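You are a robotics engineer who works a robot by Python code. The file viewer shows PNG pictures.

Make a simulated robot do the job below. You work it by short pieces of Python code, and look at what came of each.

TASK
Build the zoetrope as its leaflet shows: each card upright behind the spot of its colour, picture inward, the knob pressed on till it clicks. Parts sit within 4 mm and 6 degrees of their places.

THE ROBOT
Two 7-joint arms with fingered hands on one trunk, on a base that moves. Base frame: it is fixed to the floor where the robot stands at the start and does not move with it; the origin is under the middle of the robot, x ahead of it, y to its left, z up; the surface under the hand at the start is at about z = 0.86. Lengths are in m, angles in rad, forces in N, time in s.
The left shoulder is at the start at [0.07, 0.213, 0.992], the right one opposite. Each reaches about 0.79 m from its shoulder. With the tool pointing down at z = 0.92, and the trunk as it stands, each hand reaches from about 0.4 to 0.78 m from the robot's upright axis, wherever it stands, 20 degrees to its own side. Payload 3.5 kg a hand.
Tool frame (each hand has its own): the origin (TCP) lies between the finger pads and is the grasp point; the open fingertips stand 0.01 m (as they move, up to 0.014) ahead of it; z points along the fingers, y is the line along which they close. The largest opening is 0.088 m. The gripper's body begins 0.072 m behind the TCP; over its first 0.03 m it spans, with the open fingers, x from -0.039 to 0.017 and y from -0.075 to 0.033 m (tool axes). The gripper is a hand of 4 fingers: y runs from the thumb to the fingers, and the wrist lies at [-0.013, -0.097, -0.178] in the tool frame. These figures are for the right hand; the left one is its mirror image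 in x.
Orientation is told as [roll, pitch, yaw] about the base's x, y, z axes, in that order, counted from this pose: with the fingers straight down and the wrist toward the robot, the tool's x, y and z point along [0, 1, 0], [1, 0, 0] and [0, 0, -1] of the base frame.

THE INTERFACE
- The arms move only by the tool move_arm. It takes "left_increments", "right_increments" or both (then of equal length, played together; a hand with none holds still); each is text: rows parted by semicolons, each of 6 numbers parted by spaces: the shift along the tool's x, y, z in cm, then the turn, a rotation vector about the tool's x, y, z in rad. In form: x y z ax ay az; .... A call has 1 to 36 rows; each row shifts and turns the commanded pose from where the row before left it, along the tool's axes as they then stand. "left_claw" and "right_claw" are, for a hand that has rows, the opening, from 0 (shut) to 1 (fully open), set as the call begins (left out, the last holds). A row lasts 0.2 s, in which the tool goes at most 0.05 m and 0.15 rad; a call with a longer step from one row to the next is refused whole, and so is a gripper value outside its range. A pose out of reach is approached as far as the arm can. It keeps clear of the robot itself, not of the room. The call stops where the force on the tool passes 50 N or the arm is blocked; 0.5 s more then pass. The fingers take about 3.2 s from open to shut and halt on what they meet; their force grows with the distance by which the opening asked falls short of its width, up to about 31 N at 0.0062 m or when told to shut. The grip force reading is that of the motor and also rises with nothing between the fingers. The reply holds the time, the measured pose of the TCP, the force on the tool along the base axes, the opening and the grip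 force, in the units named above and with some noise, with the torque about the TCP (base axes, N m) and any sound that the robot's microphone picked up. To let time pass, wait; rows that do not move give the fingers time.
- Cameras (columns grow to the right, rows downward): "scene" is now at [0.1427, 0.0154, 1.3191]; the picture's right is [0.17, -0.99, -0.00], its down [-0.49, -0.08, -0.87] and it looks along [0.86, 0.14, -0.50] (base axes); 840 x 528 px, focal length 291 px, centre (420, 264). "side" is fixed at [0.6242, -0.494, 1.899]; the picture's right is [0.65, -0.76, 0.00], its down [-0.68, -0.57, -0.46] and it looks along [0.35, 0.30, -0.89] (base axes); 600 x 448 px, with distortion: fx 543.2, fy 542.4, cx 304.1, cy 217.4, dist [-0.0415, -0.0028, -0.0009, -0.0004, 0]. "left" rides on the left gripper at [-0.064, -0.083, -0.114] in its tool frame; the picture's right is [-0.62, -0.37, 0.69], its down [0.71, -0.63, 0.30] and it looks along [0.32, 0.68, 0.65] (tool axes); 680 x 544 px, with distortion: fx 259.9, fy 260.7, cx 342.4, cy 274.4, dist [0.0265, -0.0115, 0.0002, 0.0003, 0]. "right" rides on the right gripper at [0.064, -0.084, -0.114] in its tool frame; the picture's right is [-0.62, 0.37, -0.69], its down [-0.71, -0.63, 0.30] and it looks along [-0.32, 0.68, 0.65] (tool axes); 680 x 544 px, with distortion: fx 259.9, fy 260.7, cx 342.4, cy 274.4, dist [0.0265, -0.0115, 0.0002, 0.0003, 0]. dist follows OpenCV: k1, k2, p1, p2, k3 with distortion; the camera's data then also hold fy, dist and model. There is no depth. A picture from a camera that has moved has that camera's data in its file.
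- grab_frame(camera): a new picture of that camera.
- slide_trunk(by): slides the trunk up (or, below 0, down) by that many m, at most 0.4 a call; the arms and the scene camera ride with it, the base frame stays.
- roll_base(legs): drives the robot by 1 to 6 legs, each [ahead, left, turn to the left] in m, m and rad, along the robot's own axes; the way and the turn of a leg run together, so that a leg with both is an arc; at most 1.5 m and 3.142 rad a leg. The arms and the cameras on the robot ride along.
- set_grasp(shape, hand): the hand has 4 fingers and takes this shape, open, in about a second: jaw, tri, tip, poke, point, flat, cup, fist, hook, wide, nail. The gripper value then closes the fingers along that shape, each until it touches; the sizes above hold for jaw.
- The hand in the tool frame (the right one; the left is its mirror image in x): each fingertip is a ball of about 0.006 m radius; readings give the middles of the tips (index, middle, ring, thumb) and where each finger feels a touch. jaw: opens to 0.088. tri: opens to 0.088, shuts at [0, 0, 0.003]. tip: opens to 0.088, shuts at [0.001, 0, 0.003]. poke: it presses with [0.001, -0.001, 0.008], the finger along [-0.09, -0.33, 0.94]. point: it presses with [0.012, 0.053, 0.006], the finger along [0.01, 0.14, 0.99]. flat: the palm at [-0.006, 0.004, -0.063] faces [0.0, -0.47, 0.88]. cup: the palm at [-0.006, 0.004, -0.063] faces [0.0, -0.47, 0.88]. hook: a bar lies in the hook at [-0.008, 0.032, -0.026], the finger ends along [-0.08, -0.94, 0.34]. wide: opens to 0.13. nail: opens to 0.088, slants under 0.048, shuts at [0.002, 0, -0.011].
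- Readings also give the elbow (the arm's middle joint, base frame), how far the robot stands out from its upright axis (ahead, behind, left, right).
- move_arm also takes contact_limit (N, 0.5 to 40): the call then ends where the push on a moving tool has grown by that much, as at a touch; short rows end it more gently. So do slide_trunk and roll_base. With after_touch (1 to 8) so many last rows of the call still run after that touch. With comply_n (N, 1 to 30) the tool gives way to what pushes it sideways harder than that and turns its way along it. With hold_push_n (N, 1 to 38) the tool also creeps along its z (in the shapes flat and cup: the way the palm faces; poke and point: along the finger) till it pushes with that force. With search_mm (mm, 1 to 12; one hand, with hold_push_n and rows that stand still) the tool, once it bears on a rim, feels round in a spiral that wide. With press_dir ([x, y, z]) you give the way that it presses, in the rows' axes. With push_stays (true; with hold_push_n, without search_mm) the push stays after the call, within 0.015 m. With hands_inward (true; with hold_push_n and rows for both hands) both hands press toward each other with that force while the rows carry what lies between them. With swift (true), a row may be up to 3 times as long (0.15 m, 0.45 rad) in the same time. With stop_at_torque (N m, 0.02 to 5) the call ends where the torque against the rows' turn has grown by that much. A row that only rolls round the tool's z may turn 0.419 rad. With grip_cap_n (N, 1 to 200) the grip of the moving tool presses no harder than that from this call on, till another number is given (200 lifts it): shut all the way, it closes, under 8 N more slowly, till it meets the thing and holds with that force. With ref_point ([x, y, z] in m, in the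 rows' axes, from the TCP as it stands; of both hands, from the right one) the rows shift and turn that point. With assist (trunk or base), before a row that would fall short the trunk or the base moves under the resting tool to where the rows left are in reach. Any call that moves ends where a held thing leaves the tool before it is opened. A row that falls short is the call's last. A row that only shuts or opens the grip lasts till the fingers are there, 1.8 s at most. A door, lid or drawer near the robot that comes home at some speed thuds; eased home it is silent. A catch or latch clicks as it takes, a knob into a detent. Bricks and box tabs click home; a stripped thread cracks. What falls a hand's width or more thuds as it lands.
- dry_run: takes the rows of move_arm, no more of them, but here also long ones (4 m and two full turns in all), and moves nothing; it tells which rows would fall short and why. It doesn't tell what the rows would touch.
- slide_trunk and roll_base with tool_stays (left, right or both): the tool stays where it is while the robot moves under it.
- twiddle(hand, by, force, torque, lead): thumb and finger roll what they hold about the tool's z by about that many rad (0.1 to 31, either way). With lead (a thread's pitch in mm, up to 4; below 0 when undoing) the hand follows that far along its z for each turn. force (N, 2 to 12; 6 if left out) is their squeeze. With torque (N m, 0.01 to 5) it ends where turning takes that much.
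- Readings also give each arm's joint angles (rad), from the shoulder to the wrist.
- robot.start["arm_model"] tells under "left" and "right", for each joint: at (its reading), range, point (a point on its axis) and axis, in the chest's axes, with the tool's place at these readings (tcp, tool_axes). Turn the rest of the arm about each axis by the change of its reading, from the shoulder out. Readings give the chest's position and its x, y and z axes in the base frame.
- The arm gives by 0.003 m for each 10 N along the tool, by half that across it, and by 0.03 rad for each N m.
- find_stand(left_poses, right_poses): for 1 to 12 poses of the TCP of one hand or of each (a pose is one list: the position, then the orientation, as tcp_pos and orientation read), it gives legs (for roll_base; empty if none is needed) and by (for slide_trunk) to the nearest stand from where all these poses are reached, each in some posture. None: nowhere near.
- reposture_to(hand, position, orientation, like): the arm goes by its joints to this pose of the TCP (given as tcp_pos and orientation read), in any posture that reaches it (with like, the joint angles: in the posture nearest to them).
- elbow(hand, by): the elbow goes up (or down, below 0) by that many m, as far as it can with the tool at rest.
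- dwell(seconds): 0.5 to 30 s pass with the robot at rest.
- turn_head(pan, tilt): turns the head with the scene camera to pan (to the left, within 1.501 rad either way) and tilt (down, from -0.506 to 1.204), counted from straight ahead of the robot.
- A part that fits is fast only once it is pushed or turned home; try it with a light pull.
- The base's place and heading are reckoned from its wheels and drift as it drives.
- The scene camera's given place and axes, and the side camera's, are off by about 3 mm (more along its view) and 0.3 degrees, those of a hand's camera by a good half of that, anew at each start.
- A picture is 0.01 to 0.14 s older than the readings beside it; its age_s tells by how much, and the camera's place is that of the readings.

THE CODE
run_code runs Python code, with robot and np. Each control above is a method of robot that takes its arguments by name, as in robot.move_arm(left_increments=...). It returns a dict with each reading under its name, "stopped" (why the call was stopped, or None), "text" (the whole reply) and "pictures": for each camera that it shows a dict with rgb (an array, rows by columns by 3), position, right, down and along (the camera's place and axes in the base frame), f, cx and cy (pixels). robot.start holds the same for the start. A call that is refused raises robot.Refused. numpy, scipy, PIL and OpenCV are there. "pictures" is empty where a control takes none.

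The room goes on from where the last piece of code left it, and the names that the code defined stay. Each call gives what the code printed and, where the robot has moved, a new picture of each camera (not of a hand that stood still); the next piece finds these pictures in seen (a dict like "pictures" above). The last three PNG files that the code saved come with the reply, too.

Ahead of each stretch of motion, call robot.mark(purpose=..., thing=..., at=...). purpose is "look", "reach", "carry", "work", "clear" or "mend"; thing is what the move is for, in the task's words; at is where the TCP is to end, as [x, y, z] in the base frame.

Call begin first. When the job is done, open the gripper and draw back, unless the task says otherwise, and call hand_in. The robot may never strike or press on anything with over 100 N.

Request:
begin()

```text
The code runs in /workdir/runs/start0.
time_s: 0.0
left_tcp_pos: [0.5147, 0.2282, 1.1126]
left_orientation: [0.0, 0.001, -0.001]
left_force: [0.1, -0.3, 0.9]
left_torque: [-0.01, -0.01, -0.01]
left_finger_gap: 0.0877
left_grasp_force: 0.1
left_shape: jaw
left_fingertips: [[-0.0051, 0.0487, 0.0019], [0.0087, 0.0493, 0.0033], [0.0239, 0.0499, 0.0], [0.0006, -0.0502, 0.0014]]
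left_joint angles: [2.913, 0.387, 0.616, 1.463, 0.993, -0.698, -0.602]
left_elbow: [0.1544, 0.3104, 1.2591]
right_tcp_pos: [0.5123, -0.1757, 1.1169]
right_orientation: [0.0, 0.001, 0.0]
right_force: [0.3, 1.2, -0.6]
right_torque: [0.03, -0.01, 0.0]
right_finger_gap: 0.0876
right_grasp_force: 0.0
right_shape: jaw
right_fingertips: [[0.0051, 0.0488, 0.0028], [-0.0089, 0.0495, 0.0031], [-0.0234, 0.0501, 0.0004], [-0.0002, -0.0502, 0.0015]]
right_joint angles: [2.965, 0.232, 0.531, 1.496, 0.789, -0.778, -0.382]
right_elbow: [0.1477, -0.2648, 1.2725]
trunk travel left (down, up): [-0.555, 0.285]
robot x, y, heading: [0.0016, -0.0006, 0.003]
stands out: [0.578, 0.265, 0.385, 0.337]
chest position: [0.0026, 0.0006, 0.9914]
chest axes: [[1.0, 0.0, -0.0025], [0.0, 1.0, -0.0002], [0.0025, 0.0002, 1.0]]
head pan, tilt: [0.166, 0.517]
at 0 s; pictures: scene, right, left, side
```

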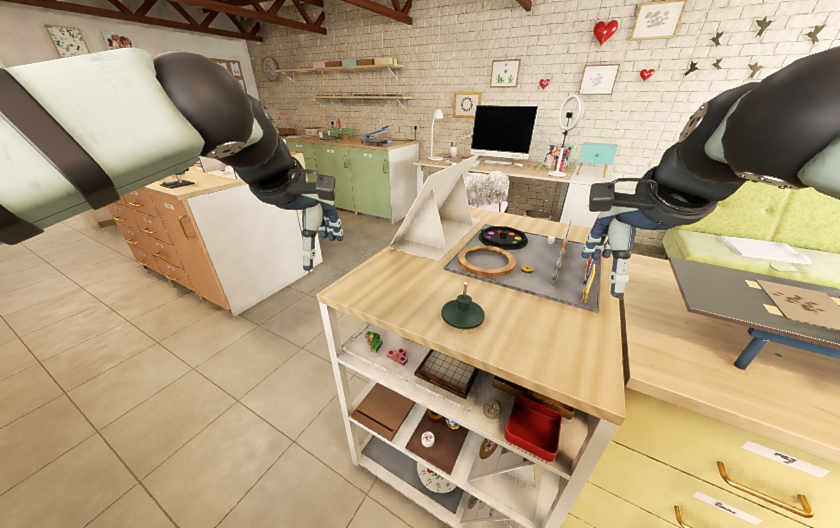

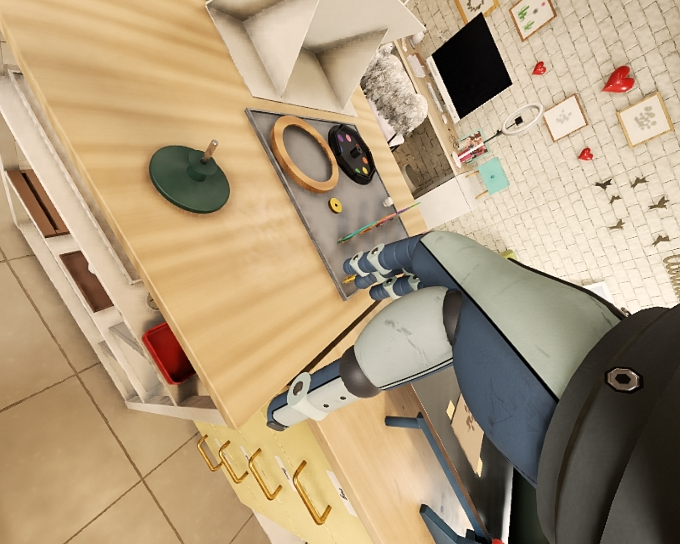

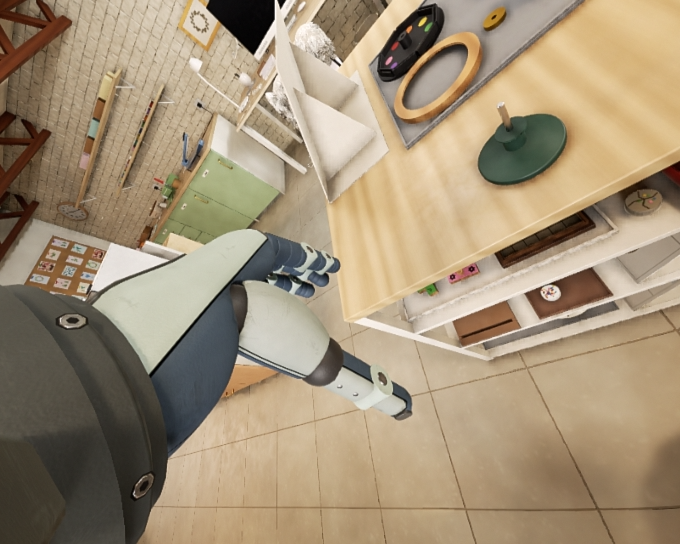

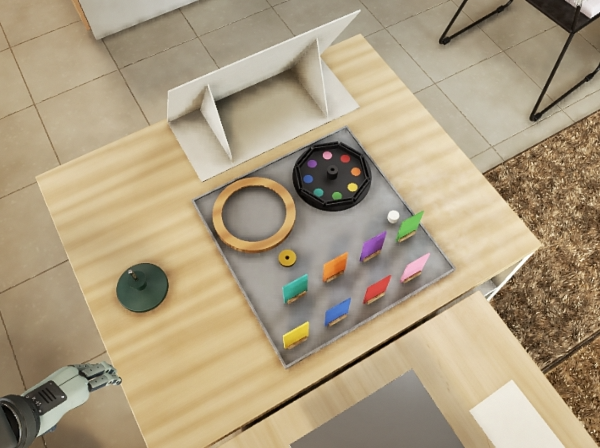

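```python
from PIL import Image
import cv2, json
S=robot.start
print(S.keys())
P0=S['pictures']
for k,p in P0.items():
    print(k,{a:(b if a!='rgb' else b.shape) for a,b in p.items()})
def crop(p,box,sc,name):
    im=Image.fromarray(p['rgb']).crop(box)
    im=im.resize((int(im.width*sc),int(im.height*sc)),Image.LANCZOS); im.save(name)
crop(P0['side'],(160,110,470,380),4,'a.png')
crop(P0['scene'],(370,140,640,340),4,'b.png')
crop(P0['right'],(130,0,450,310),4,'c.png')
print(S['arm_model'])
```

```text
dict_keys(['stopped', 'text', 'time_s', 'left_tcp_pos', 'left_orientation', 'left_force', 'left_torque', 'left_finger_gap', 'left_grasp_force', 'left_shape', 'left_fingertips', 'left_joint angles', 'left_elbow', 'right_tcp_pos', 'right_orientation', 'right_force', 'right_torque', 'right_finger_gap', 'right_grasp_force', 'right_shape', 'right_fingertips', 'right_joint angles', 'right_elbow', 'trunk travel left (down, up)', 'robot x, y, heading', 'stands out', 'chest position', 'chest axes', 'head pan, tilt', 'pictures', 'arm_model'])
scene {'position': array([0.1427, 0.0154, 1.3191]), 'right': array([ 1.659e-01, -9.861e-01, -2.000e-04]), 'down': array([-0.4889, -0.0821, -0.8685]), 'along': array([ 0.8564,  0.1442, -0.4958]), 'f': 291.3, 'cx': 420.0, 'cy': 264.0, 'age_s': 0.093, 'rgb': (528, 840, 3)}
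right {'position': array([ 0.429 , -0.1114,  1.2325]), 'right': array([ 0.369 , -0.6205,  0.692 ]), 'down': array([-0.631 , -0.7139, -0.3036]), 'along': array([ 0.6823, -0.3246, -0.655 ]), 'f': 259.9, 'cx': 342.4, 'cy': 274.4, 'fy': 260.7, 'dist': array([ 0.0265, -0.0115,  0.0002,  0.0003,  0.    ]), 'model': 'radial', 'age_s': 0.073, 'rgb': (544, 680, 3)}
left {'position': array([0.4307, 0.1641, 1.2282]), 'right': array([-0.3689, -0.6199, -0.6926]), 'down': array([-0.6296,  0.7148, -0.3044]), 'along': array([ 0.6837,  0.3238, -0.654 ]), 'f': 259.9, 'cx': 342.4, 'cy': 274.4, 'fy': 260.7, 'dist': array([ 0.0265, -0.0115,  0.0002,  0.0003,  0.    ]), 'model': 'radial', 'age_s': 0.072, 'rgb': (544, 680, 3)}
side {'position': array([ 0.6242, -0.494 ,  1.899 ]), 'right': array([ 0.6475, -0.7621,  0.    ]), 'down': array([-0.6758, -0.5742, -0.4621]), 'along': array([ 0.3522,  0.2992, -0.8868]), 'f': 543.2, 'cx': 304.1, 'cy': 217.4, 'fy': 542.4, 'dist': array([-0.0415, -0.0028, -0.0009, -0.0004,  0.    ]), 'model': 'radial', 'age_s': 0.102, 'rgb': (448, 600, 3)}
{'left': {'at': [2.91365, 0.38816, 0.61662, 1.46189, 0.99309, -0.69761, -0.60284], 'range': [[-1.15192, 2.96706], [-0.40143, 2.56563], [-2.56563, 2.56563], [0.03491, 2.51327], [-1.46608, 1.46608], [-2.00713, 2.00713], [-3.00197, 3.00197]], 'point': [[0.0675, 0.1452, 0.0004], [0.0675, 0.2126, 0.0004], [0.0859, 0.2461, 0.0803], [0.153, 0.3088, 0.2675], [0.3472, 0.2125, 0.3219], [0.4112, 0.2389, 0.3009], [0.4445, 0.2389, 0.2571]], 'axis': [[0.0, -1.0, -0.0002], [-0.9747, -0.0001, 0.2236], [-0.2069, -0.3782, -0.9023], [0.4947, 0.7552, -0.43], [0.1139, 0.4341, 0.8936], [0.4516, -0.8238, 0.3426], [-0.6049, -0.0005, 0.7963]], 'slides': [False, False, False, False, False, False, False], 'tcp': [0.5088, 0.2264, 0.1235], 'tool_axes':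 [[-0.0002, 1.0, 0.0004], [1.0, 0.0002, 0.0039], [0.0039, 0.0004, -1.0]]}, 'right': {'at': [2.96549, 0.23178, 0.53075, 1.49505, 0.78871, -0.77789, -0.3824], 'range': [[-1.15192, 2.96706], [-0.40143, 2.56563], [-2.56563, 2.56563], [0.03491, 2.51327], [-1.46608, 1.46608], [-2.00713, 2.00713], [-3.00197, 3.00197]], 'point': [[0.0675, -0.1456, 0.0003], [0.0675, -0.2131, 0.0003], [0.0824, -0.2335, 0.0851], [0.1423, -0.2667, 0.2821], [0.3402, -0.1695, 0.3184], [0.4089, -0.1884, 0.3058], [0.4422, -0.1883, 0.262]], 'axis': [[0.0, -1.0, -0.0002], [0.985, 0.0, -0.1728], [0.1682, -0.2299, 0.9586], [-0.4643, 0.8393, 0.2828], [-0.1018, 0.2666, -0.9584], [-0.297, -0.9276, -0.2265], [0.605, 0.0007, -0.7962]], 'slides': [False, False, False, False, False, False, False], 'tcp': [0.5065, -0.1756, 0.1284], 'tool_axes': [[-0.0001, 1.0, 0.0007], [1.0, 0.0001, 0.004], [0.004, 0.0007, -1.0]]}}
at 0 s; pictures: a.png, b.png, c.png
```

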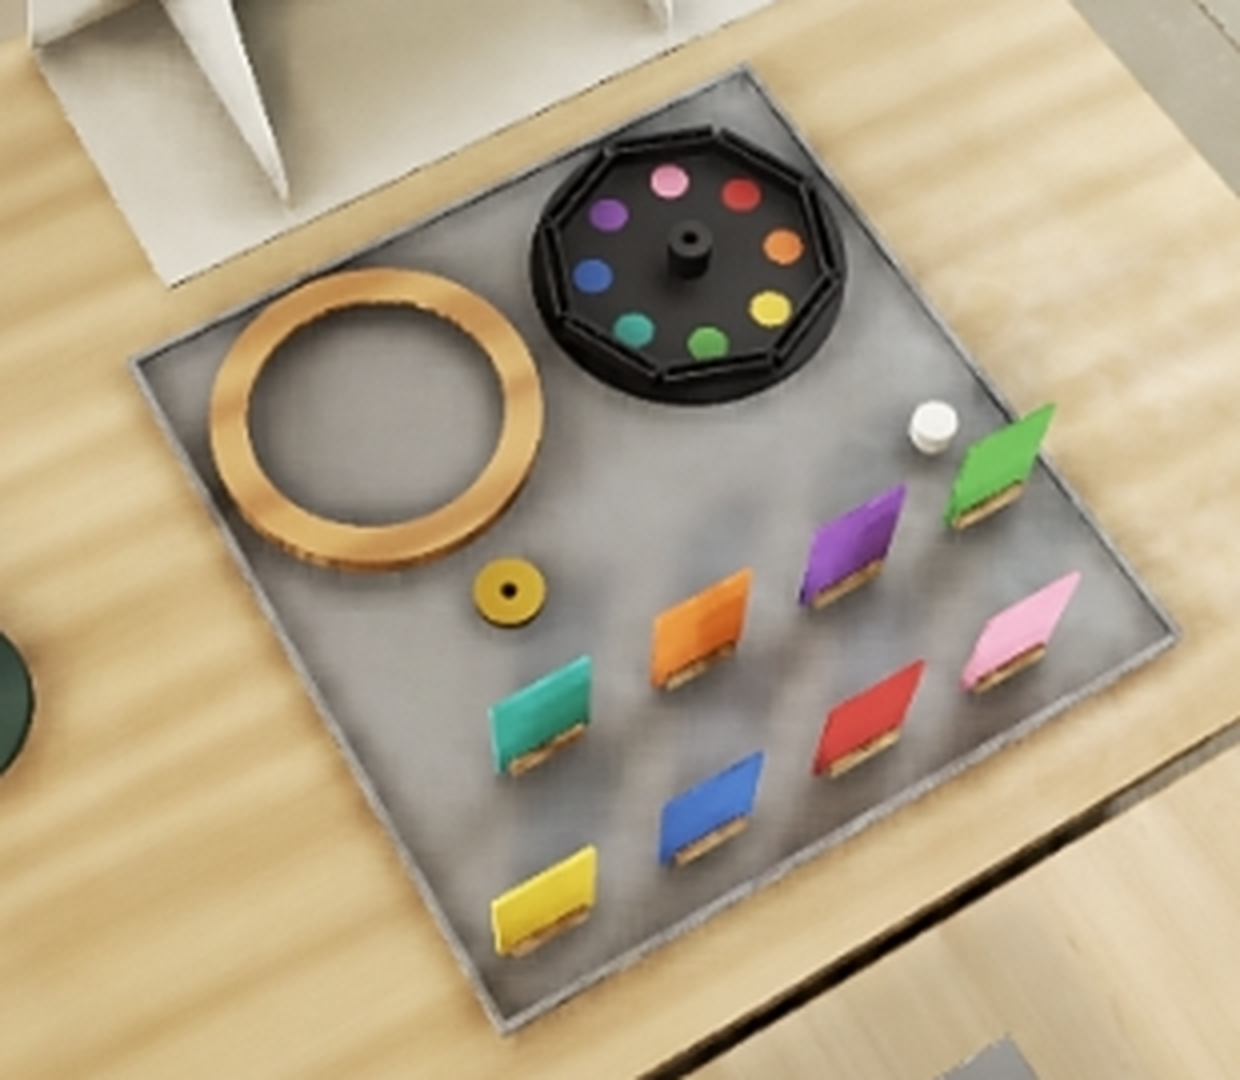

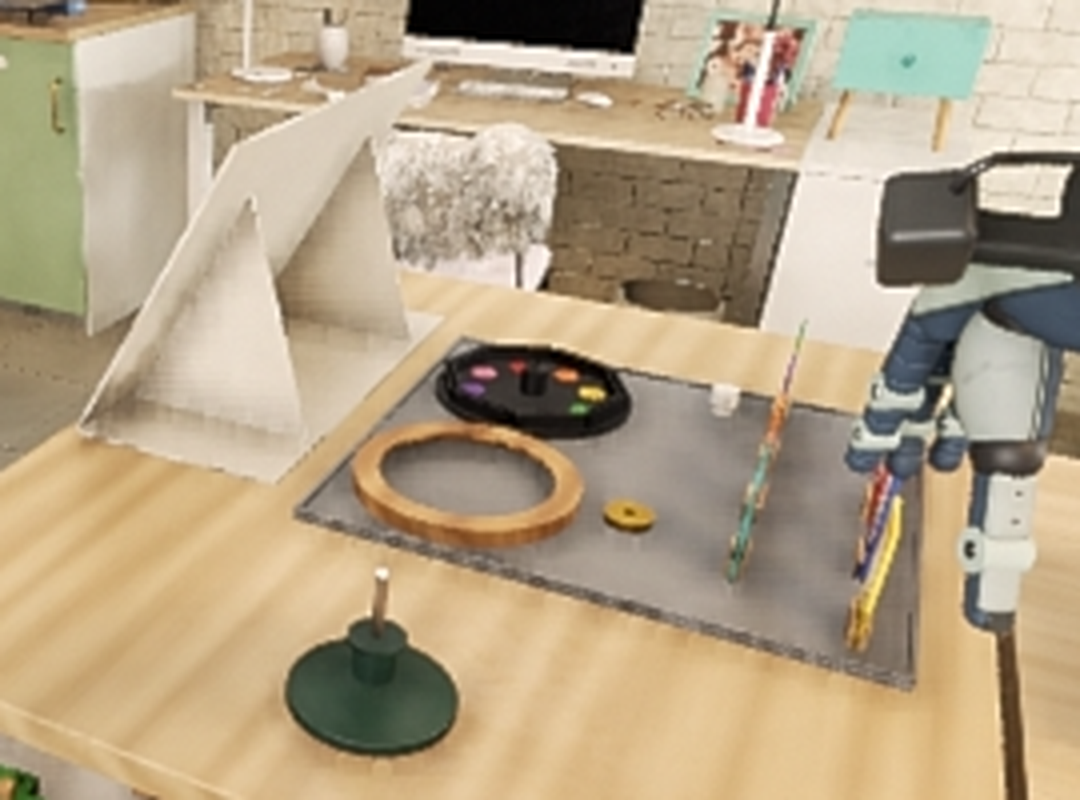

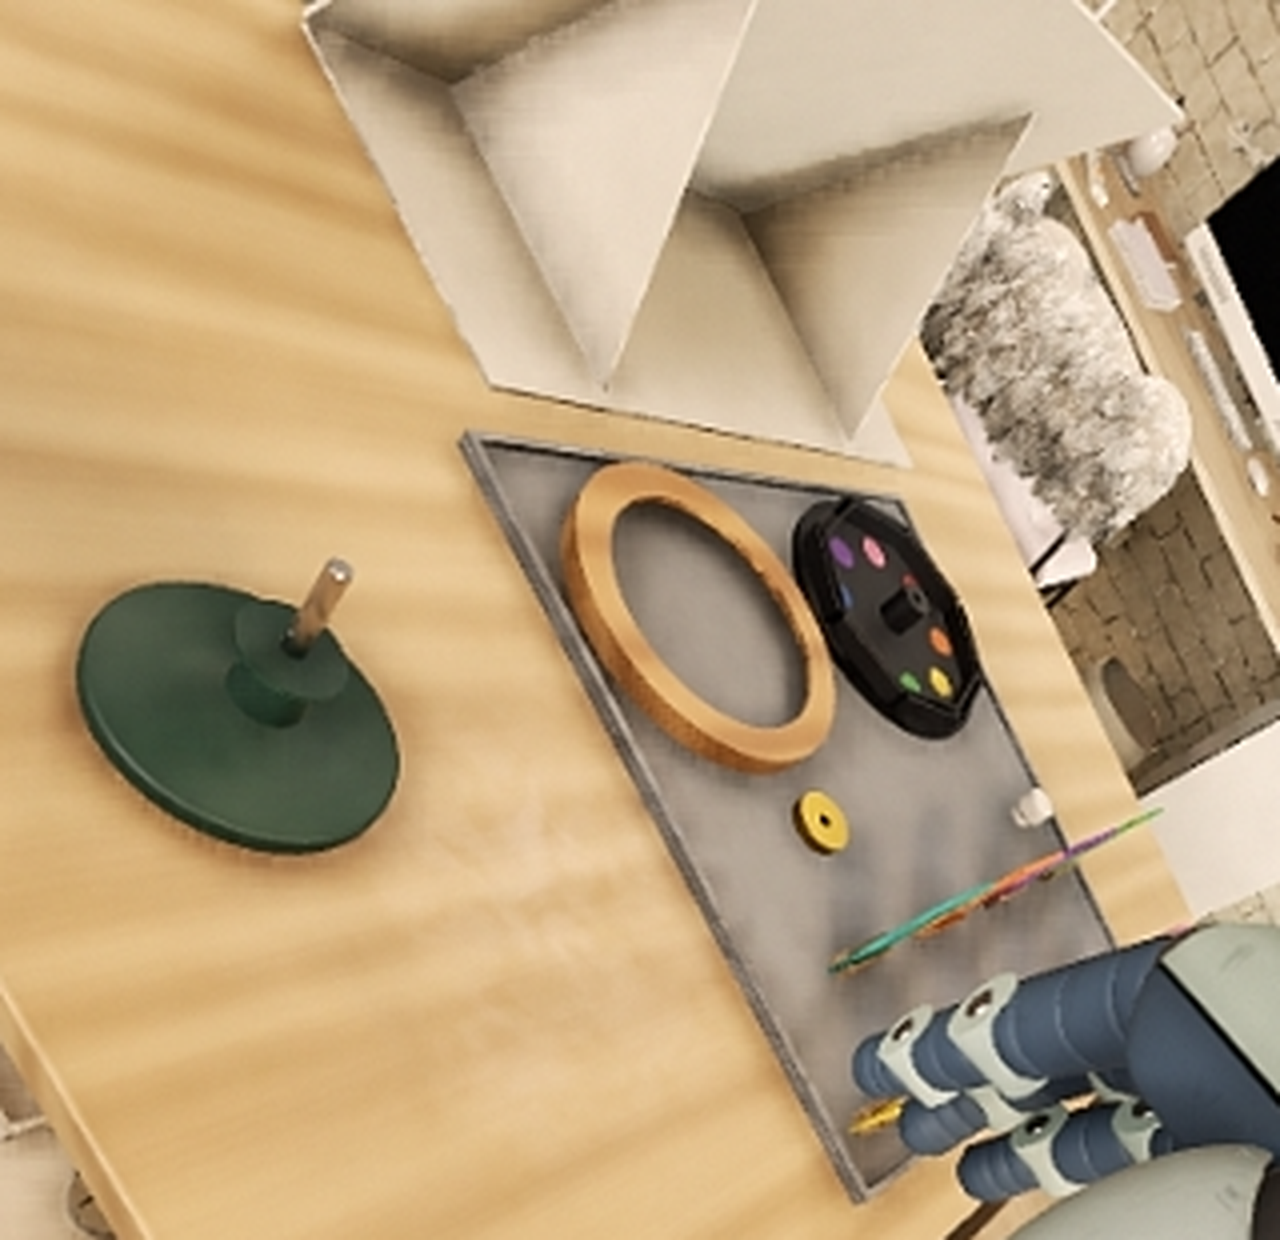

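```python
def Kd(p):
    K=np.array([[p['f'],0,p['cx']],[0,p.get('fy',p['f']),p['cy']],[0,0,1.]])
    d=np.array(p.get('dist',np.zeros(5)),float)
    return K,d
def Rc(p):
    R=np.stack([p['right'],p['down'],p['along']],1).astype(float)
    u,s,vt=np.linalg.svd(R); return u@vt
def ray(p,uv):
    K,d=Kd(p)
    xy=cv2.undistortPointsIter(np.array([[uv]],float),K,d,None,None,(3,50,1e-9))[0,0]
    v=Rc(p)@np.array([xy[0],xy[1],1.]); return np.array(p['position'],float),v/np.linalg.norm(v)
def onz(p,uv,z):
    o,v=ray(p,uv); return o+v*(z-o[2])/v[2]
def proj(p,X):
    K,d=Kd(p); X=np.atleast_2d(np.array(X,float))
    Xc=(X-p['position'])@Rc(p)
    uv,_=cv2.projectPoints(Xc,np.zeros(3),np.zeros(3),K,d); return uv[:,0,:]
def tri(obs):
    A=np.zeros((3,3));b=np.zeros(3)
    for p,uv in obs:
        o,v=ray(p,uv); M=np.eye(3)-np.outer(v,v); A+=M;b+=M@o
    X=np.linalg.solve(A,b)
    return X,[np.round(proj(p,X)[0]-uv,1) for p,uv in obs]
np.set_printoptions(precision=4,suppress=True,linewidth=150)
sd,sc,rt,lf=P0['side'],P0['scene'],P0['right'],P0['left']
A=lambda x,y:(160+x/4-.5,110+y/4-.5)
B=lambda x,y:(370+x/4-.5,140+y/4-.5)
C=lambda x,y:(130+x/4-.5,y/4-.5)
print('washer',tri([(sd,A(509,591)),(sc,B(629,512)),(rt,C(825,820))]))
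print('hubtop',tri([(sd,A(690,239)),(sc,B(535,366)),(rt,C(917,598))]))
print('pin top',tri([(sd,(130,272)),(sc,B(382,572)),(rt,C(340,570)),(lf,(500.5,104))]))
print('tray c1',tri([(sd,A(133,360)),(sc,B(296,513)),(rt,C(466,432))]))
print('tray c2',tri([(sd,A(505,1030)),(sc,B(914,684)),(rt,C(862,1198))]))
print('tray c3',tri([(sd,A(745,65)),(sc,B(462,338)),(rt,C(903,497))]))
print('knob',tri([(sd,A(935,420)),(sc,B(726,388)),(rt,C(1040,803))]))
print('leaf top near',tri([(sd,(167,91)),(sc,B(232,148))]))
print('leaf top far',tri([(sd,(360,10)),(sc,B(428,62)),(rt,C(1180,113))]))
for n,uv in dict(t1=(37,178),t2=(361,34),t3=(542,244),t4=(146,445),lb1=(168,122),lb2=(203,181),lb3=(360,106),base=(142,287)).items(): print(n,onz(sd,uv,0.86))
for n,uv in dict(t1=(317,294),t4=(624,420)).items(): print(n,onz(sc,uv,0.86))
```

```text
washer (array([ 0.9387, -0.1797,  0.8751]), [array([-0.2, -0.8]), array([1.5, 0.6]), array([-0.6, -1.2])])
hubtop (array([ 1.1526, -0.1242,  0.8983]), [array([-0.2, -0.9]), array([1.2, 0.7]), array([-0.4, -1.1])])
pin top (array([0.703 , 0.0029, 0.9531]), [array([-0.4, -2.2]), array([1.6, 1.4]), array([-0.7, -1.7]), array([ 1.5, -0.4])])
tray c1 (array([0.9112, 0.0701, 0.867 ]), [array([-0.4, -0.8]), array([0.6, 0.3]), array([-0.3, -0. ])])
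tray c2 (array([ 0.77  , -0.3246,  0.8657]), [array([-0.1, -0.2]), array([1.5, 0.5]), array([-0.6, -1.3])])
tray c3 (array([ 1.28  , -0.0647,  0.8734]), [array([ 0. , -0.5]), array([0.9, 0. ]), array([-0.9, -0.6])])
knob (array([ 1.1532, -0.2907,  0.8883]), [array([-0.2, -0.5]), array([1.2, 0.8]), array([-0.1, -1.3])])
leaf top near (array([0.9689, 0.1315, 1.1251]), [array([-0.7, -0.9]), array([0.6, 0.5])])
leaf top far (array([ 1.3691, -0.0083,  1.1239]), [array([-0.7, -1.5]), array([ 1.3, -0. ]), array([-1.4, -0.2])])
t1 [0.7217 0.3826 0.86  ]
t2 [1.5494 0.0953 0.86  ]
t3 [ 1.3149 -0.5695  0.86  ]
t4 [ 0.5037 -0.2258  0.86  ]
lb1 [1.0224 0.2699 0.86  ]
lb2 [0.9604 0.0885 0.86  ]
lb3 [ 1.3565 -0.0495  0.86  ]
base [0.7021 0.0039 0.86  ]
t1 [0.7291 0.3955 0.86  ]
t4 [ 0.4823 -0.2666  0.86  ]
at 0 s; pictures: none, as the robot has not moved
```

```python
for n,uv in dict(counter_c=(235,316),counter_r=(322,263),counter_l=(135,265),tleg=(357,465),green1=(392,222),green2=(335,208)).items(): print(n,onz(sc,uv,0.0))
for n,uv in dict(ch1=(442,42),ch2=(536,118),ch3=(600,78),cnt1=(97,39),cnt2=(200,0),rug1=(483,176),rug2=(600,116),leg=(489,300)).items(): print(n,onz(sd,uv,0.0))
print(tri([(sd,(413,370)),(sc,(669,257))]))
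print(tri([(sd,(513,380)),(sc,(719,236))]))
for name,pose in dict(drum=[1.1526,-0.124,0.89,0,0,-0.34],knob=[1.153,-0.29,0.88,0,0,-0.34],washer=[0.9387,-0.18,0.875,0,0,-0.34],drumfar=[1.1526,-0.124,0.89,0,0,2.8]).items():
    for h in ('left','right'):
        try:
            r=robot.find_stand(**{h+'_poses':[pose]}); print(name,h,r['text'] if r else r)
        except Exception as e: print(name,h,e)
print([x for x in dir(robot) if not x.startswith('_')])
```

```text
counter_c [1.4883 1.5477 0.    ]
counter_r [2.2905 1.2904 0.    ]
counter_l [1.9747 2.9489 0.    ]
tleg [0.7248 0.3778 0.    ]
green1 [3.3857 0.9083 0.    ]
green2 [3.7619 1.8119 0.    ]
ch1 [ 2.5264  0.257  -0.    ]
ch2 [ 2.4159 -0.3119  0.    ]
ch3 [ 2.8223 -0.4271  0.    ]
cnt1 [1.4716 1.5341 0.    ]
cnt2 [1.9802 1.3449 0.    ]
rug1 [ 2.0033 -0.2912  0.    ]
rug2 [ 2.6157 -0.5259  0.    ]
leg [ 1.5569 -0.5932  0.    ]
(array([ 0.8942, -0.5071,  0.9641]), [array([-0.5, -2. ]), array([1.5, 0.6])])
(array([ 0.9713, -0.6455,  1.0016]), [array([0.4, 1.4]), array([-1.1, -0.4])])
drum left legs: [[0.3, 0.075, 0.0], [0.0, 0.0, -1.571]]
by: 0.1
drum right legs: [[0.975, 0.6, 0.0]]
by: 0.1
knob left legs: None
by: None
knob right legs: None
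by: None
washer left legs: [[0.225, -0.15, 0.0], [0.0, 0.0, -0.524]]
by: 0.0
washer right legs: [[0.3, 0.075, 0.0]]
by: 0.0
drumfar left legs: None
by: None
drumfar right legs: [[1.2, 0.525, 0.0]]
by: 0.0
['Refused', 'start']
at 0 s; pictures: scene, side
```

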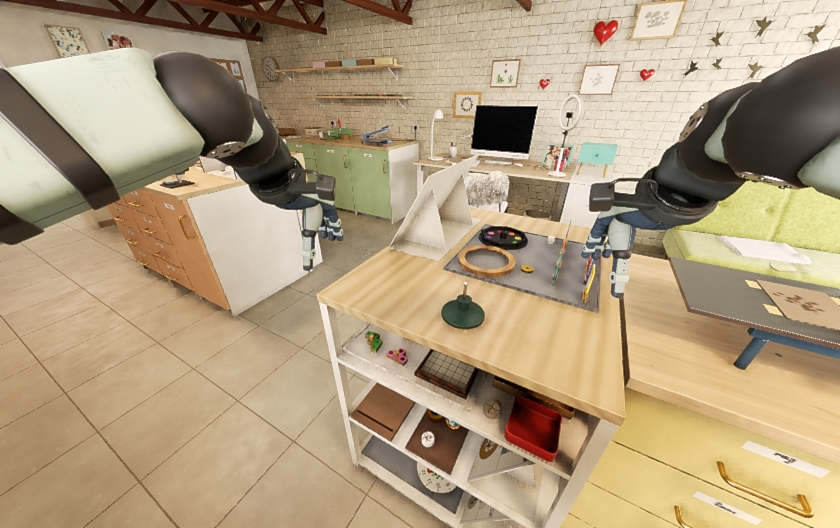

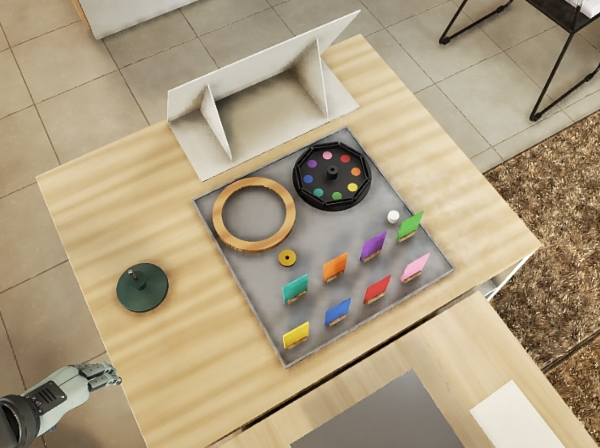

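```python
from scipy.spatial.transform import Rotation as Ro
from scipy.optimize import least_squares
AM=S['arm_model']
R0=np.array([[0,1,0],[1,0,0],[0,0,-1.]]).T
def Rori(o): return Ro.from_euler('xyz',o).as_matrix()@R0
def oriR(R): return Ro.from_matrix(R@R0.T).as_euler('xyz')
def rod(a,t):
    K=np.array([[0,-a[2],a[1]],[a[2],0,-a[0]],[-a[1],a[0],0]]); return np.eye(3)+np.sin(t)*K+(1-np.cos(t))*K@K
AMn={h:dict(at=np.array(m['at']),rng=np.array(m['range']),pt=np.array(m['point']),ax=np.array(m['axis'])/np.linalg.norm(m['axis'],axis=1)[:,None],tcp=np.array(m['tcp']),R=np.array(m['tool_axes']).T) for h,m in AM.items()}
def fk(h,q,full=False):
    m=AMn[h];R=np.eye(3);t=np.zeros(3);pts=[];axs=[]
    for i in range(7):
        pts.append(R@m['pt'][i]+t);axs.append(R@m['ax'][i])
        Ri=rod(m['ax'][i],q[i]-m['at'][i]);ti=m['pt'][i]-Ri@m['pt'][i]
        t=R@ti+t;R=R@Ri
    p=R@m['tcp']+t;Rt=R@m['R']
    return (p,Rt,np.array(pts),np.array(axs)) if full else (p,Rt)
def ik(h,p,R,q0=None,it=60,marg=0.04):
    m=AMn[h];lo=m['rng'][:,0]+marg;hi=m['rng'][:,1]-marg
    q=np.clip(m['at'] if q0 is None else np.array(q0,float),lo,hi)
    for k in range(it):
        pc,Rt,pts,axs=fk(h,q,True)
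        e=np.r_[p-pc,0.2*Ro.from_matrix(R@Rt.T).as_rotvec()]
        n=np.linalg.norm(e)
        if n<2e-4:break
        J=np.vstack([np.cross(axs,pc-pts).T,0.2*axs.T])
        act=np.ones(7,bool)
        for _ in range(3):
            Ja=J*act
            dq=Ja.T@np.linalg.solve(Ja@Ja.T+(1e-4+0.02*n)*np.eye(6),e)
            bad=((q<=lo+1e-6)&(dq<0))|((q>=hi-1e-6)&(dq>0))
            if not bad.any():break
            act&=~bad
        dq*=min(1,0.5/(abs(dq).max()+1e-9))
        q=np.clip(q+dq,lo,hi)
    return q,n
for h in ('left','right'):
    p,R,pts,axs=fk(h,S[h+'_joint angles'],True)
    Rch=np.array(S['chest axes']).T
    print(Rch@p+S['chest position'],S[h+'_tcp_pos'])
    p,R,pts,axs=fk(h,np.zeros(7),True); print(np.c_[pts,axs],p,R,sep='\n')
TH=np.arctan2(-0.0647-0.0701,1.28-0.9112);print(TH,np.arctan2(0.9112-0.77,0.0701+0.3246))
```

```text
[0.5116 0.2268 1.1128] [0.5147, 0.2282, 1.1126]
[[ 0.0675  0.1452  0.0004  0.     -1.     -0.0002]
 [ 0.0675  0.2126  0.0004  1.     -0.0001  0.0024]
 [ 0.0676  0.2126 -0.0881 -0.0025 -0.0001  1.    ]
 [ 0.0393  0.2127 -0.2947 -0.0001  1.      0.0001]
 [ 0.0688  0.2127 -0.5163  1.      0.      0.0025]
 [ 0.069   0.2127 -0.5886  0.     -1.     -0.0002]
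 [ 0.0691  0.2127 -0.6436 -0.0024 -0.0002  1.    ]]
[ 0.0398  0.2001 -0.789 ]
[[-0.0001  0.8001 -0.5999]
 [ 1.      0.0001  0.0001]
 [ 0.0001 -0.5999 -0.8001]]
[ 0.5093 -0.1749  1.118 ] [0.5123, -0.1757, 1.1169]
[[ 0.0675 -0.1456  0.0003  0.     -1.     -0.0002]
 [ 0.0675 -0.2131  0.0003 -1.     -0.     -0.0024]
 [ 0.0677 -0.2131 -0.0882  0.0024  0.0002 -1.    ]
 [ 0.0392 -0.2131 -0.2948 -0.      1.      0.0002]
 [ 0.0688 -0.2131 -0.5163 -1.     -0.     -0.0025]
 [ 0.069  -0.213  -0.5887  0.     -1.     -0.0001]
 [ 0.0691 -0.213  -0.6437  0.0027  0.0001 -1.    ]]
[ 0.0399 -0.2004 -0.789 ]
[[-0.0001  0.8002 -0.5997]
 [ 1.      0.0001 -0.    ]
 [ 0.     -0.5997 -0.8002]]
-0.35042461391305907 0.3435534823975871
at 0 s; pictures: none, as the robot has not moved
```

```python
TH=-0.347
RT=Ro.from_euler('z',TH).as_matrix()
T2B=lambda X:RT@np.array(X,float)
B2T=lambda X:RT.T@np.array(X,float)
def R2(t):return np.array([[np.cos(t),-np.sin(t)],[np.sin(t),np.cos(t)]])
def Vm(t): return np.eye(2) if abs(t)<1e-6 else np.array([[np.sin(t),-(1-np.cos(t))],[1-np.cos(t),np.sin(t)]])/t
def leg(a,b):
    t=b[2]-a[2]; d=np.linalg.solve(Vm(t),R2(-a[2])@(np.array(b[:2])-a[:2])); return [float(d[0]),float(d[1]),float(t)]
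def arc(a,l,s): return np.r_[np.array(a[:2])+R2(a[2])@Vm(l[2]*s)@(np.array(l[:2])*s),a[2]+l[2]*s]
def stand(u,v,hd): return np.r_[T2B([u,v,0])[:2],TH+hd]
for n,X in dict(c1=[0.725,0.39,0.86],c2=[1.5494,0.0953,.86],c3=[1.315,-0.5695,.86],c4=[0.4823,-0.2666,.86],lt1=[0.9689,0.1315,1.125],lt2=[1.369,-0.008,1.124],lb=[1.0224,0.27,.86],pin=[0.703,0.003,.953],washer=[0.9387,-0.1797,.875],hub=[1.1526,-0.1242,.898],knob=[1.1532,-0.2907,.888]).items(): print(n,B2T(X))
w=[np.array(S['robot x, y, heading']),stand(0.12,0.80,-0.15),stand(0.72,1.15,-0.785)]
legs=[leg(w[i],w[i+1]) for i in range(2)];print(legs)
for i in range(2):
    for s in np.linspace(0,1,7):
        b=arc(w[i],legs[i],s); c=B2T([b[0],b[1],0])[:2]
        hr=B2T(np.r_[b[:2]+R2(b[2])@[0.56,-0.19],0])[:2];hl=B2T(np.r_[b[:2]+R2(b[2])@[0.56,0.23],0])[:2]
        print(c,round(np.linalg.norm(c-[0.549,0.613]),3),hr,hl)
```

```text
c1 [0.5492 0.6133 0.86  ]
c2 [1.4246 0.6165 0.86  ]
c3 [ 1.4303 -0.0884  0.86  ]
c4 [ 0.5442 -0.0867  0.86  ]
lt1 [0.8664 0.4532 1.125 ]
lt2 [1.2901 0.458  1.124 ]
lb [0.8696 0.6016 0.86  ]
pin [0.6601 0.2419 0.953 ]
washer [0.9439 0.1502 0.875 ]
hub [1.1261 0.2752 0.898 ]
knob [1.1833 0.1188 0.888 ]
[[0.19964221231798895, 0.792442773521455, -0.5], [0.38431344645502075, 0.5927464547699185, -0.6350000000000001]]
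[ 0.0017 -0.    ] 0.822 [0.5929 0.0135] [0.4489 0.4081]
[-0.0067  0.1359] 0.732 [0.5836 0.1002] [0.4729 0.5053]
[-0.0037  0.272 ] 0.649 [0.5816 0.1873] [0.505  0.6003]
[0.0106 0.4074] 0.576 [0.5868 0.2743] [0.5448 0.6922]
[0.0361 0.5412] 0.518 [0.5992 0.3605] [0.5922 0.7805]
[0.0727 0.6723] 0.48 [0.6188 0.4455] [0.6467 0.8645]
[0.12 0.8 ] 0.468 [0.6453 0.5284] [0.7081 0.9437]
[0.12 0.8 ] 0.468 [0.6453 0.5284] [0.7081 0.9437]
[0.2026 0.8838] 0.44 [0.6963 0.5583] [0.8026 0.9646]
[0.2936 0.9584] 0.43 [0.7502 0.5826] [0.8988 0.9754]
[0.392 1.023] 0.439 [0.8063 0.601 ] [0.9955 0.976 ]
[0.4966 1.0769] 0.467 [0.864  0.6135] [1.0918 0.9663]
[0.6064 1.1193] 0.51 [0.9228 0.6197] [1.1866 0.9466]
[0.72 1.15] 0.564 [0.9818 0.6198] [1.2787 0.9169]
at 0 s; pictures: none, as the robot has not moved
```

```python
b=w[2]
robot.mark(purpose='look',thing='leaflet',at=[float(x) for x in np.r_[b[:2]+R2(b[2])@[0.512,-0.176],1.117]])
r=robot.roll_base(legs=legs);print(r['text'],w[2])
```

```text
time_s: 8.2
left_tcp_pos: [1.4984, 0.4315, 1.1114]
left_orientation: [-0.002, 0.003, -1.155]
left_force: [0.3, 0.2, 0.3]
left_torque: [0.0, -0.02, 0.01]
left_finger_gap: 0.0877
left_grasp_force: 0.2
left_shape: jaw
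left_fingertips: [[-0.0051, 0.0487, 0.0019], [0.0087, 0.0493, 0.0033], [0.0239, 0.0499, 0.0], [0.0006, -0.0502, 0.0014]]
left_joint angles: [2.913, 0.387, 0.616, 1.459, 0.993, -0.7, -0.604]
left_elbow: [1.4301, 0.7948, 1.2559]
right_tcp_pos: [1.1301, 0.2725, 1.1171]
right_orientation: [0.0, 0.001, -1.155]
right_force: [0.3, 0.0, -0.5]
right_torque: [0.0, 0.01, 0.02]
right_finger_gap: 0.088
right_grasp_force: 0.1
right_shape: jaw
right_fingertips: [[0.0051, 0.0488, 0.0028], [-0.0089, 0.0495, 0.0031], [-0.0234, 0.0501, 0.0004], [-0.0002, -0.0502, 0.0015]]
right_joint angles: [2.965, 0.232, 0.531, 1.494, 0.789, -0.778, -0.382]
right_elbow: [0.8976, 0.5704, 1.2717]
trunk travel left (down, up): [-0.555, 0.285]
robot x, y, heading: [1.0818, 0.8125, -1.155]
stands out: [0.579, 0.265, 0.385, 0.336]
chest position: [1.085, 0.81, 0.9927]
chest axes: [[0.4039, -0.9148, -0.0029], [0.9148, 0.4039, -0.0007], [0.0018, -0.0024, 1.0]]
head pan, tilt: [0.168, 0.517] [ 1.0682  0.8366 -1.132 ]
at 8 s; pictures: scene, right, left, side
```

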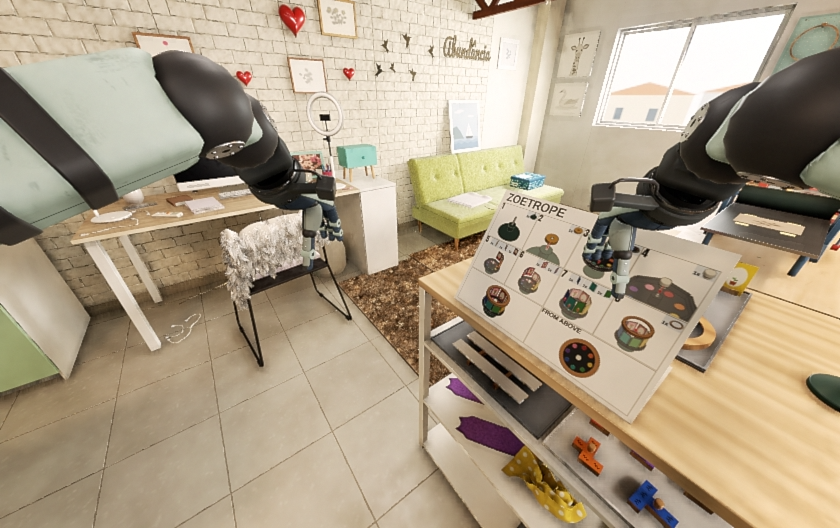

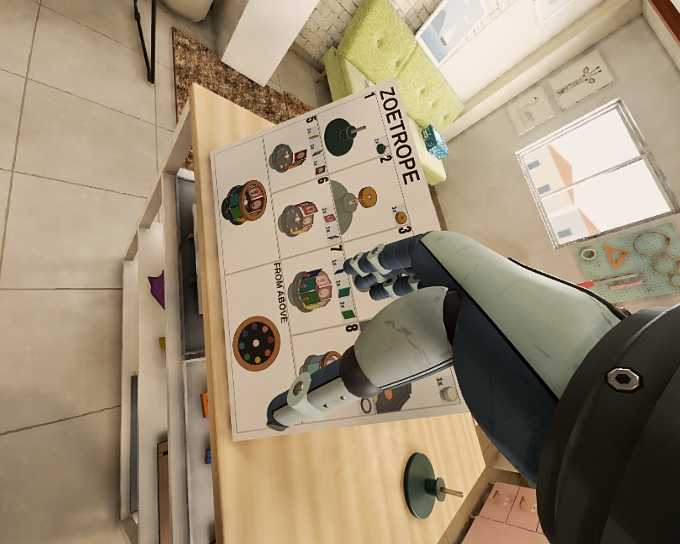

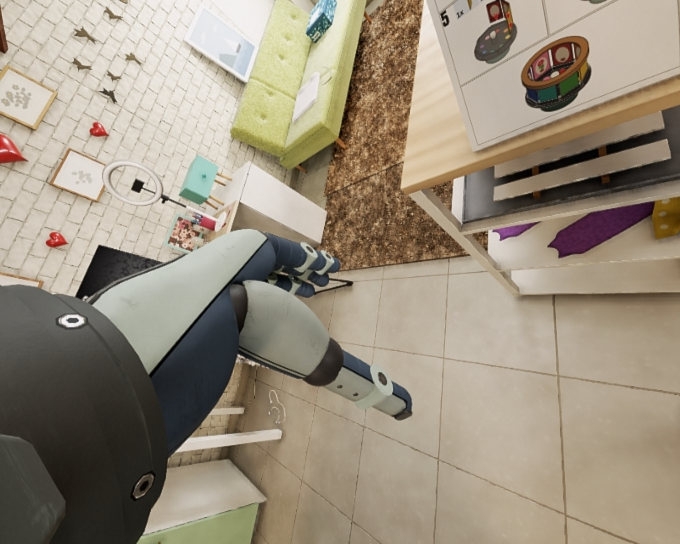

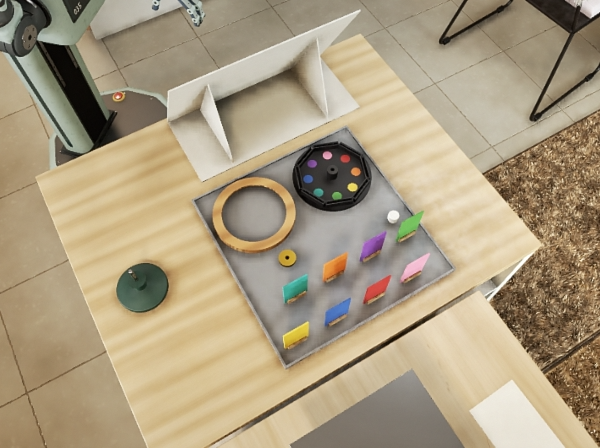

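```python
def grab(cam,n=1):
    ps=[robot.grab_frame(camera=cam)['pictures'][cam] for i in range(n)]
    p=dict(ps[-1]);p['rgb']=np.mean([q['rgb'].astype(float) for q in ps],0).round().astype(np.uint8)
    for k in('position','right','down','along'):p[k]=np.mean([q[k] for q in ps],0)
    return p
L1={c:grab(c,5) for c in('scene','right')}
def rect(p,c,name,W=1680,H=1200):
    M=cv2.getPerspectiveTransform(np.float32(c),np.float32([[0,0],[W,0],[W,H],[0,H]]))
    Image.fromarray(cv2.warpPerspective(p['rgb'],M,(W,H),flags=cv2.INTER_LANCZOS4)).save(name)
rect(L1['scene'],[(508,186),(741,253),(631,422),(456,296)],'a.png')
rect(L1['right'],[(396,78),(468,411),(233,441),(209,150)],'b.png')
```

```text
at 8 s; pictures: a.png, b.png
```

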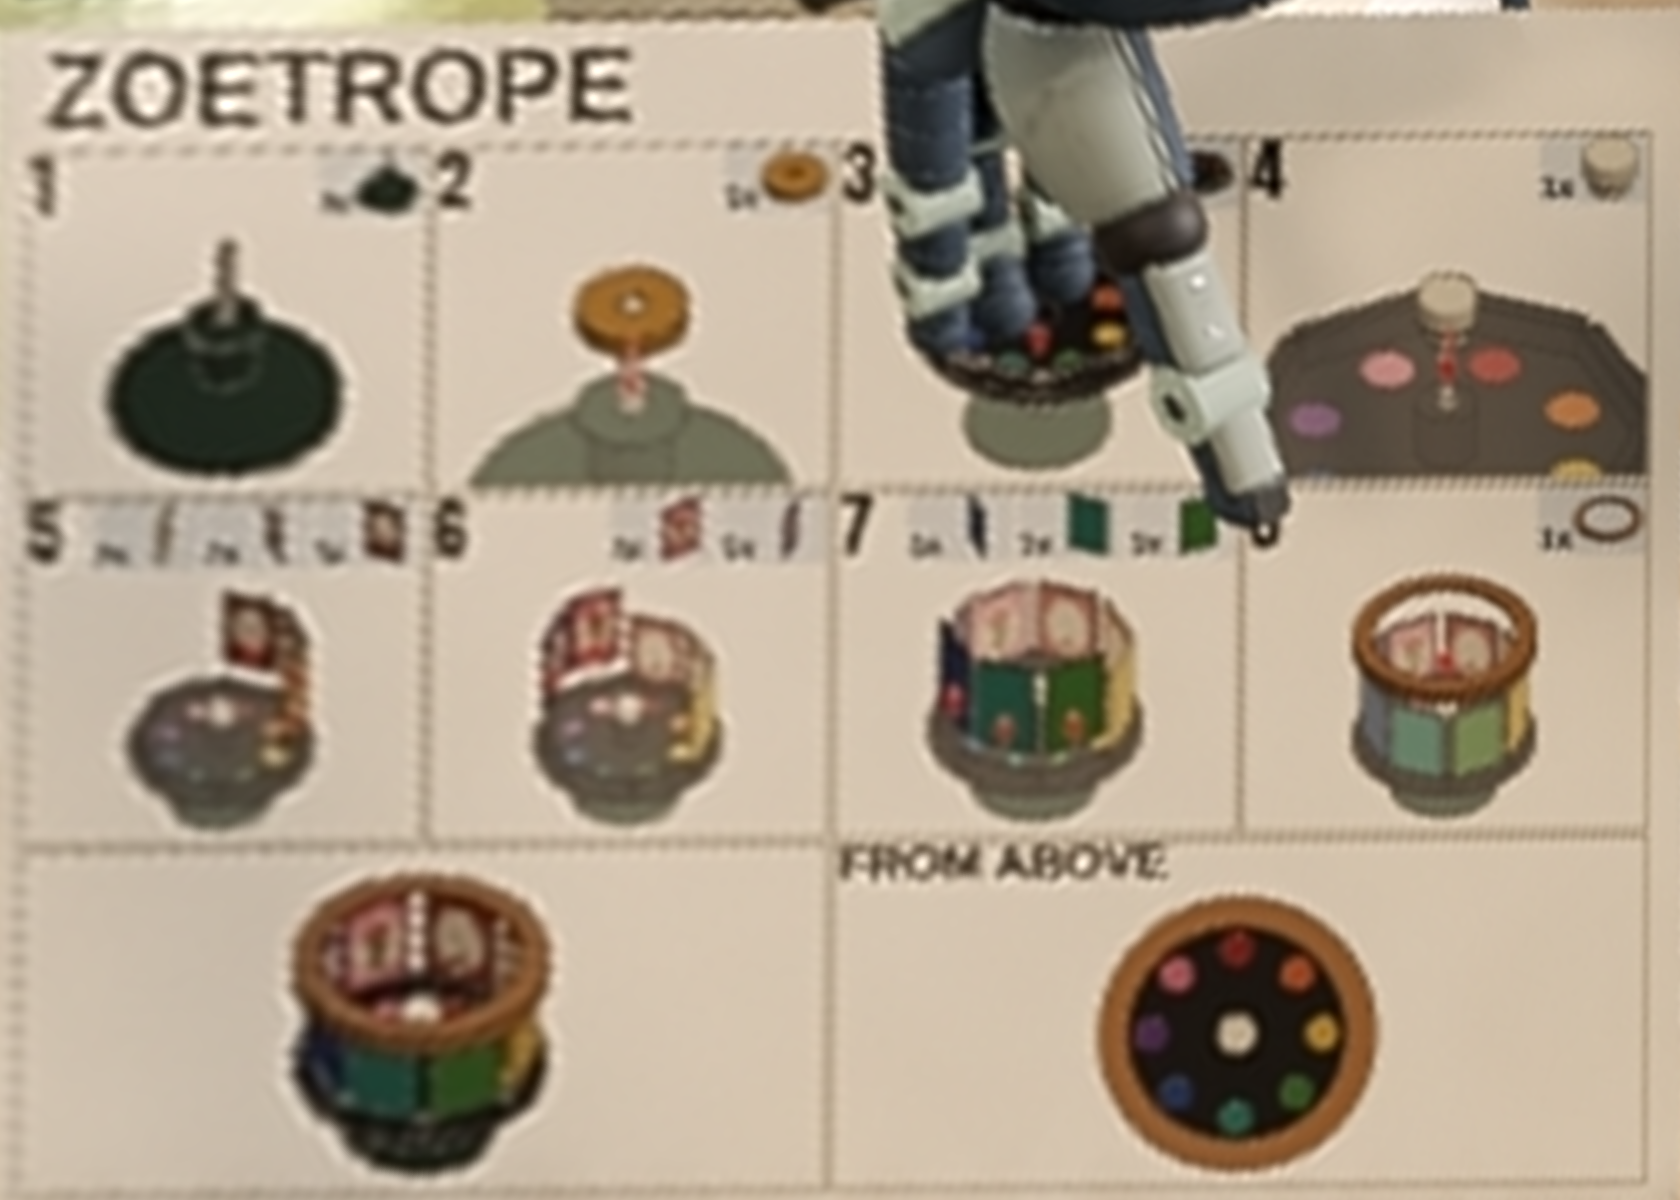

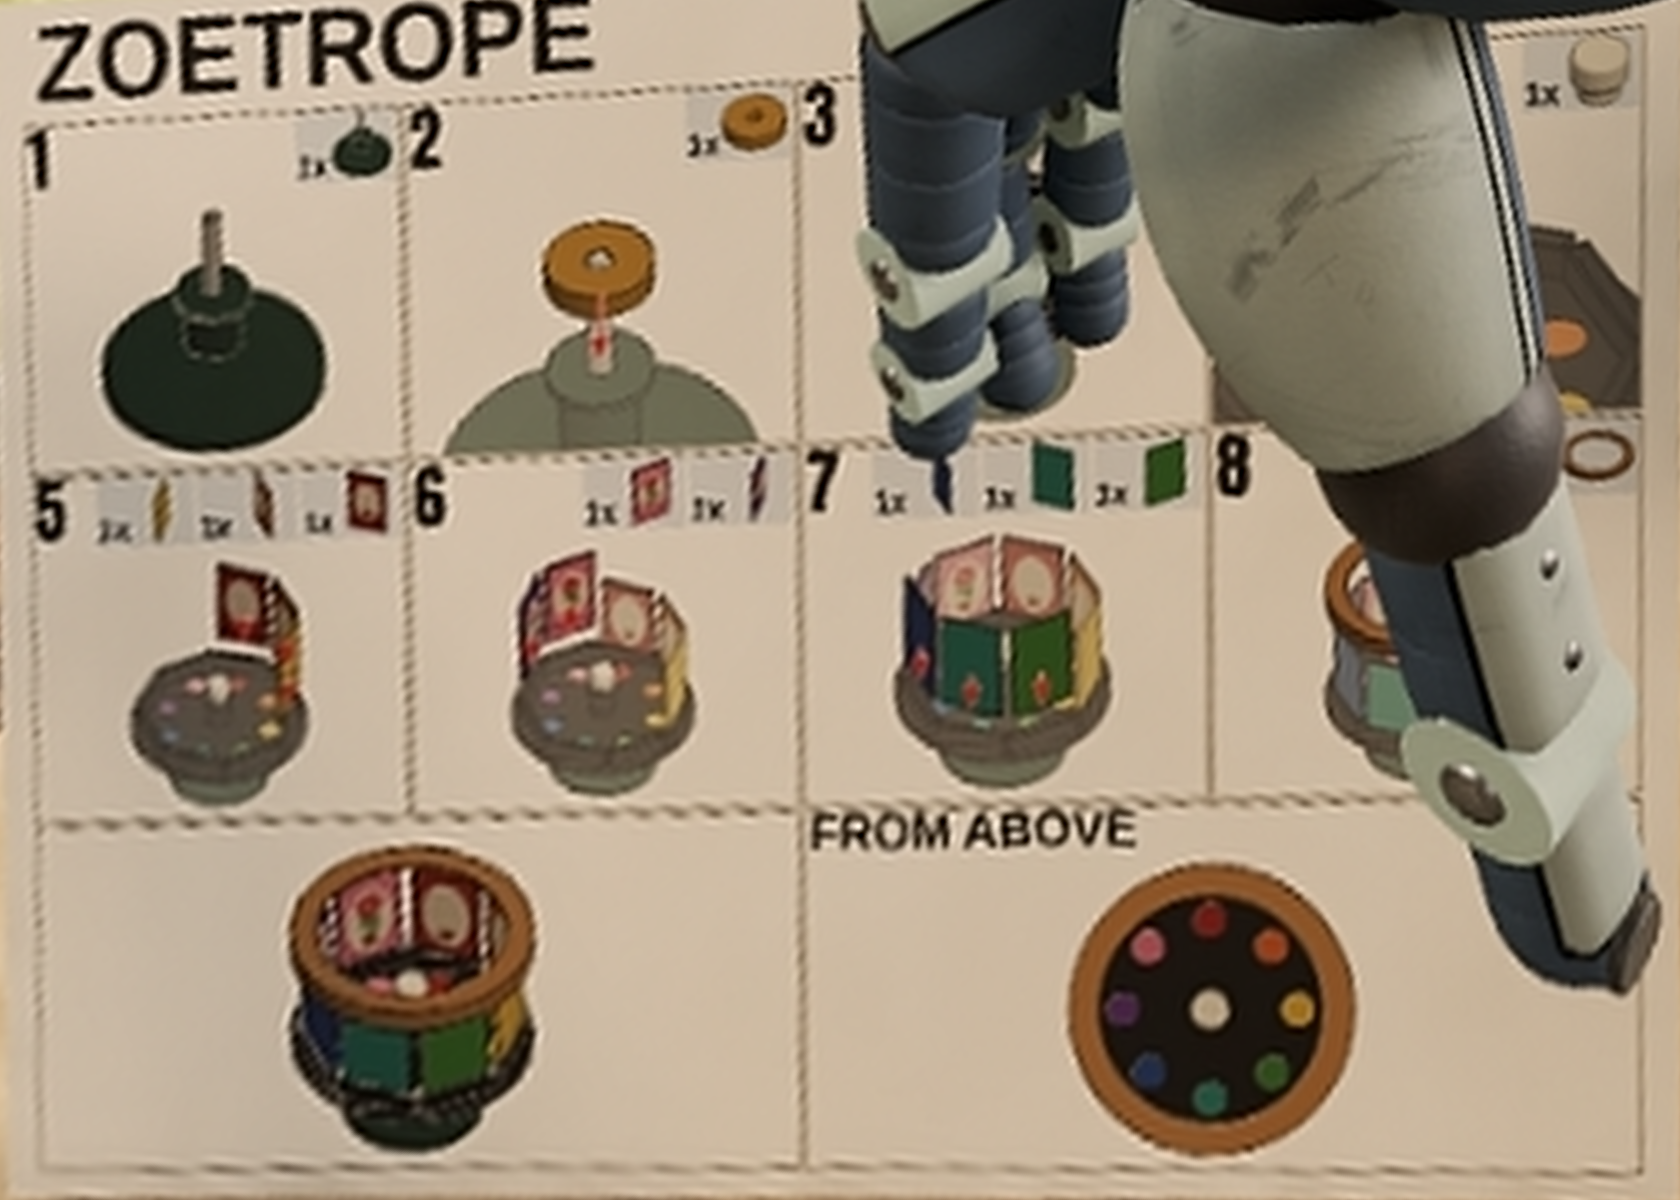

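```python
sd1=grab('side',12)
def zoom(p,c,half,name=None,sc=None,gam=1.0,pts=None,lines=None,grid=True):
    if np.isscalar(half): half=(half,half)
    x0,y0=int(round(c[0]-half[0])),int(round(c[1]-half[1]));W,H=2*half[0],2*half[1]
    sc=sc or max(1,int(1100/max(W,H)))
    im=np.array(Image.fromarray(p['rgb']).crop((x0,y0,x0+W,y0+H)).resize((W*sc,H*sc),Image.BICUBIC))
    if gam!=1: im=(255*(im/255.)**gam).astype(np.uint8)
    im=np.ascontiguousarray(im)
    f=lambda uv:np.round((np.array(uv,float)-[x0,y0]+.5)*sc*16-8).astype(np.int32)
    st=10 if max(W,H)<=160 else 20 if max(W,H)<=320 else 50
    if grid:
        for x in range((x0//st+1)*st,x0+W,st):
            X=int((x-x0+.5)*sc);cv2.line(im,(X,0),(X,8),(255,0,0),1);cv2.putText(im,str(x),(X-12,22),0,.4,(255,0,0),1)
        for y in range((y0//st+1)*st,y0+H,st):
            Y=int((y-y0+.5)*sc);cv2.line(im,(0,Y),(8,Y),(255,0,0),1);cv2.putText(im,str(y),(10,Y+4),0,.4,(255,0,0),1)
    for l in (lines or []): cv2.polylines(im,[f(l)],False,(0,255,255),1,cv2.LINE_AA,4)
    for q in (pts if pts is not None else []): cv2.circle(im,tuple(int(a) for a in f(q)),32,(255,0,255),-1,cv2.LINE_AA,4)
    if name: Image.fromarray(im).save(name); print(name,'x0,y0,sc',x0,y0,sc)
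    return im
zoom(sd1,(355,280),80,'a.png',8)
zoom(sd1,(332,177),46,'b.png',12,gam=0.55)
zoom(rt,(352,153),40,'c.png',12,gam=0.55)
```

```text
a.png x0,y0,sc 275 200 8
b.png x0,y0,sc 286 131 12
c.png x0,y0,sc 312 113 12
at 8 s; pictures: a.png, b.png, c.png
```

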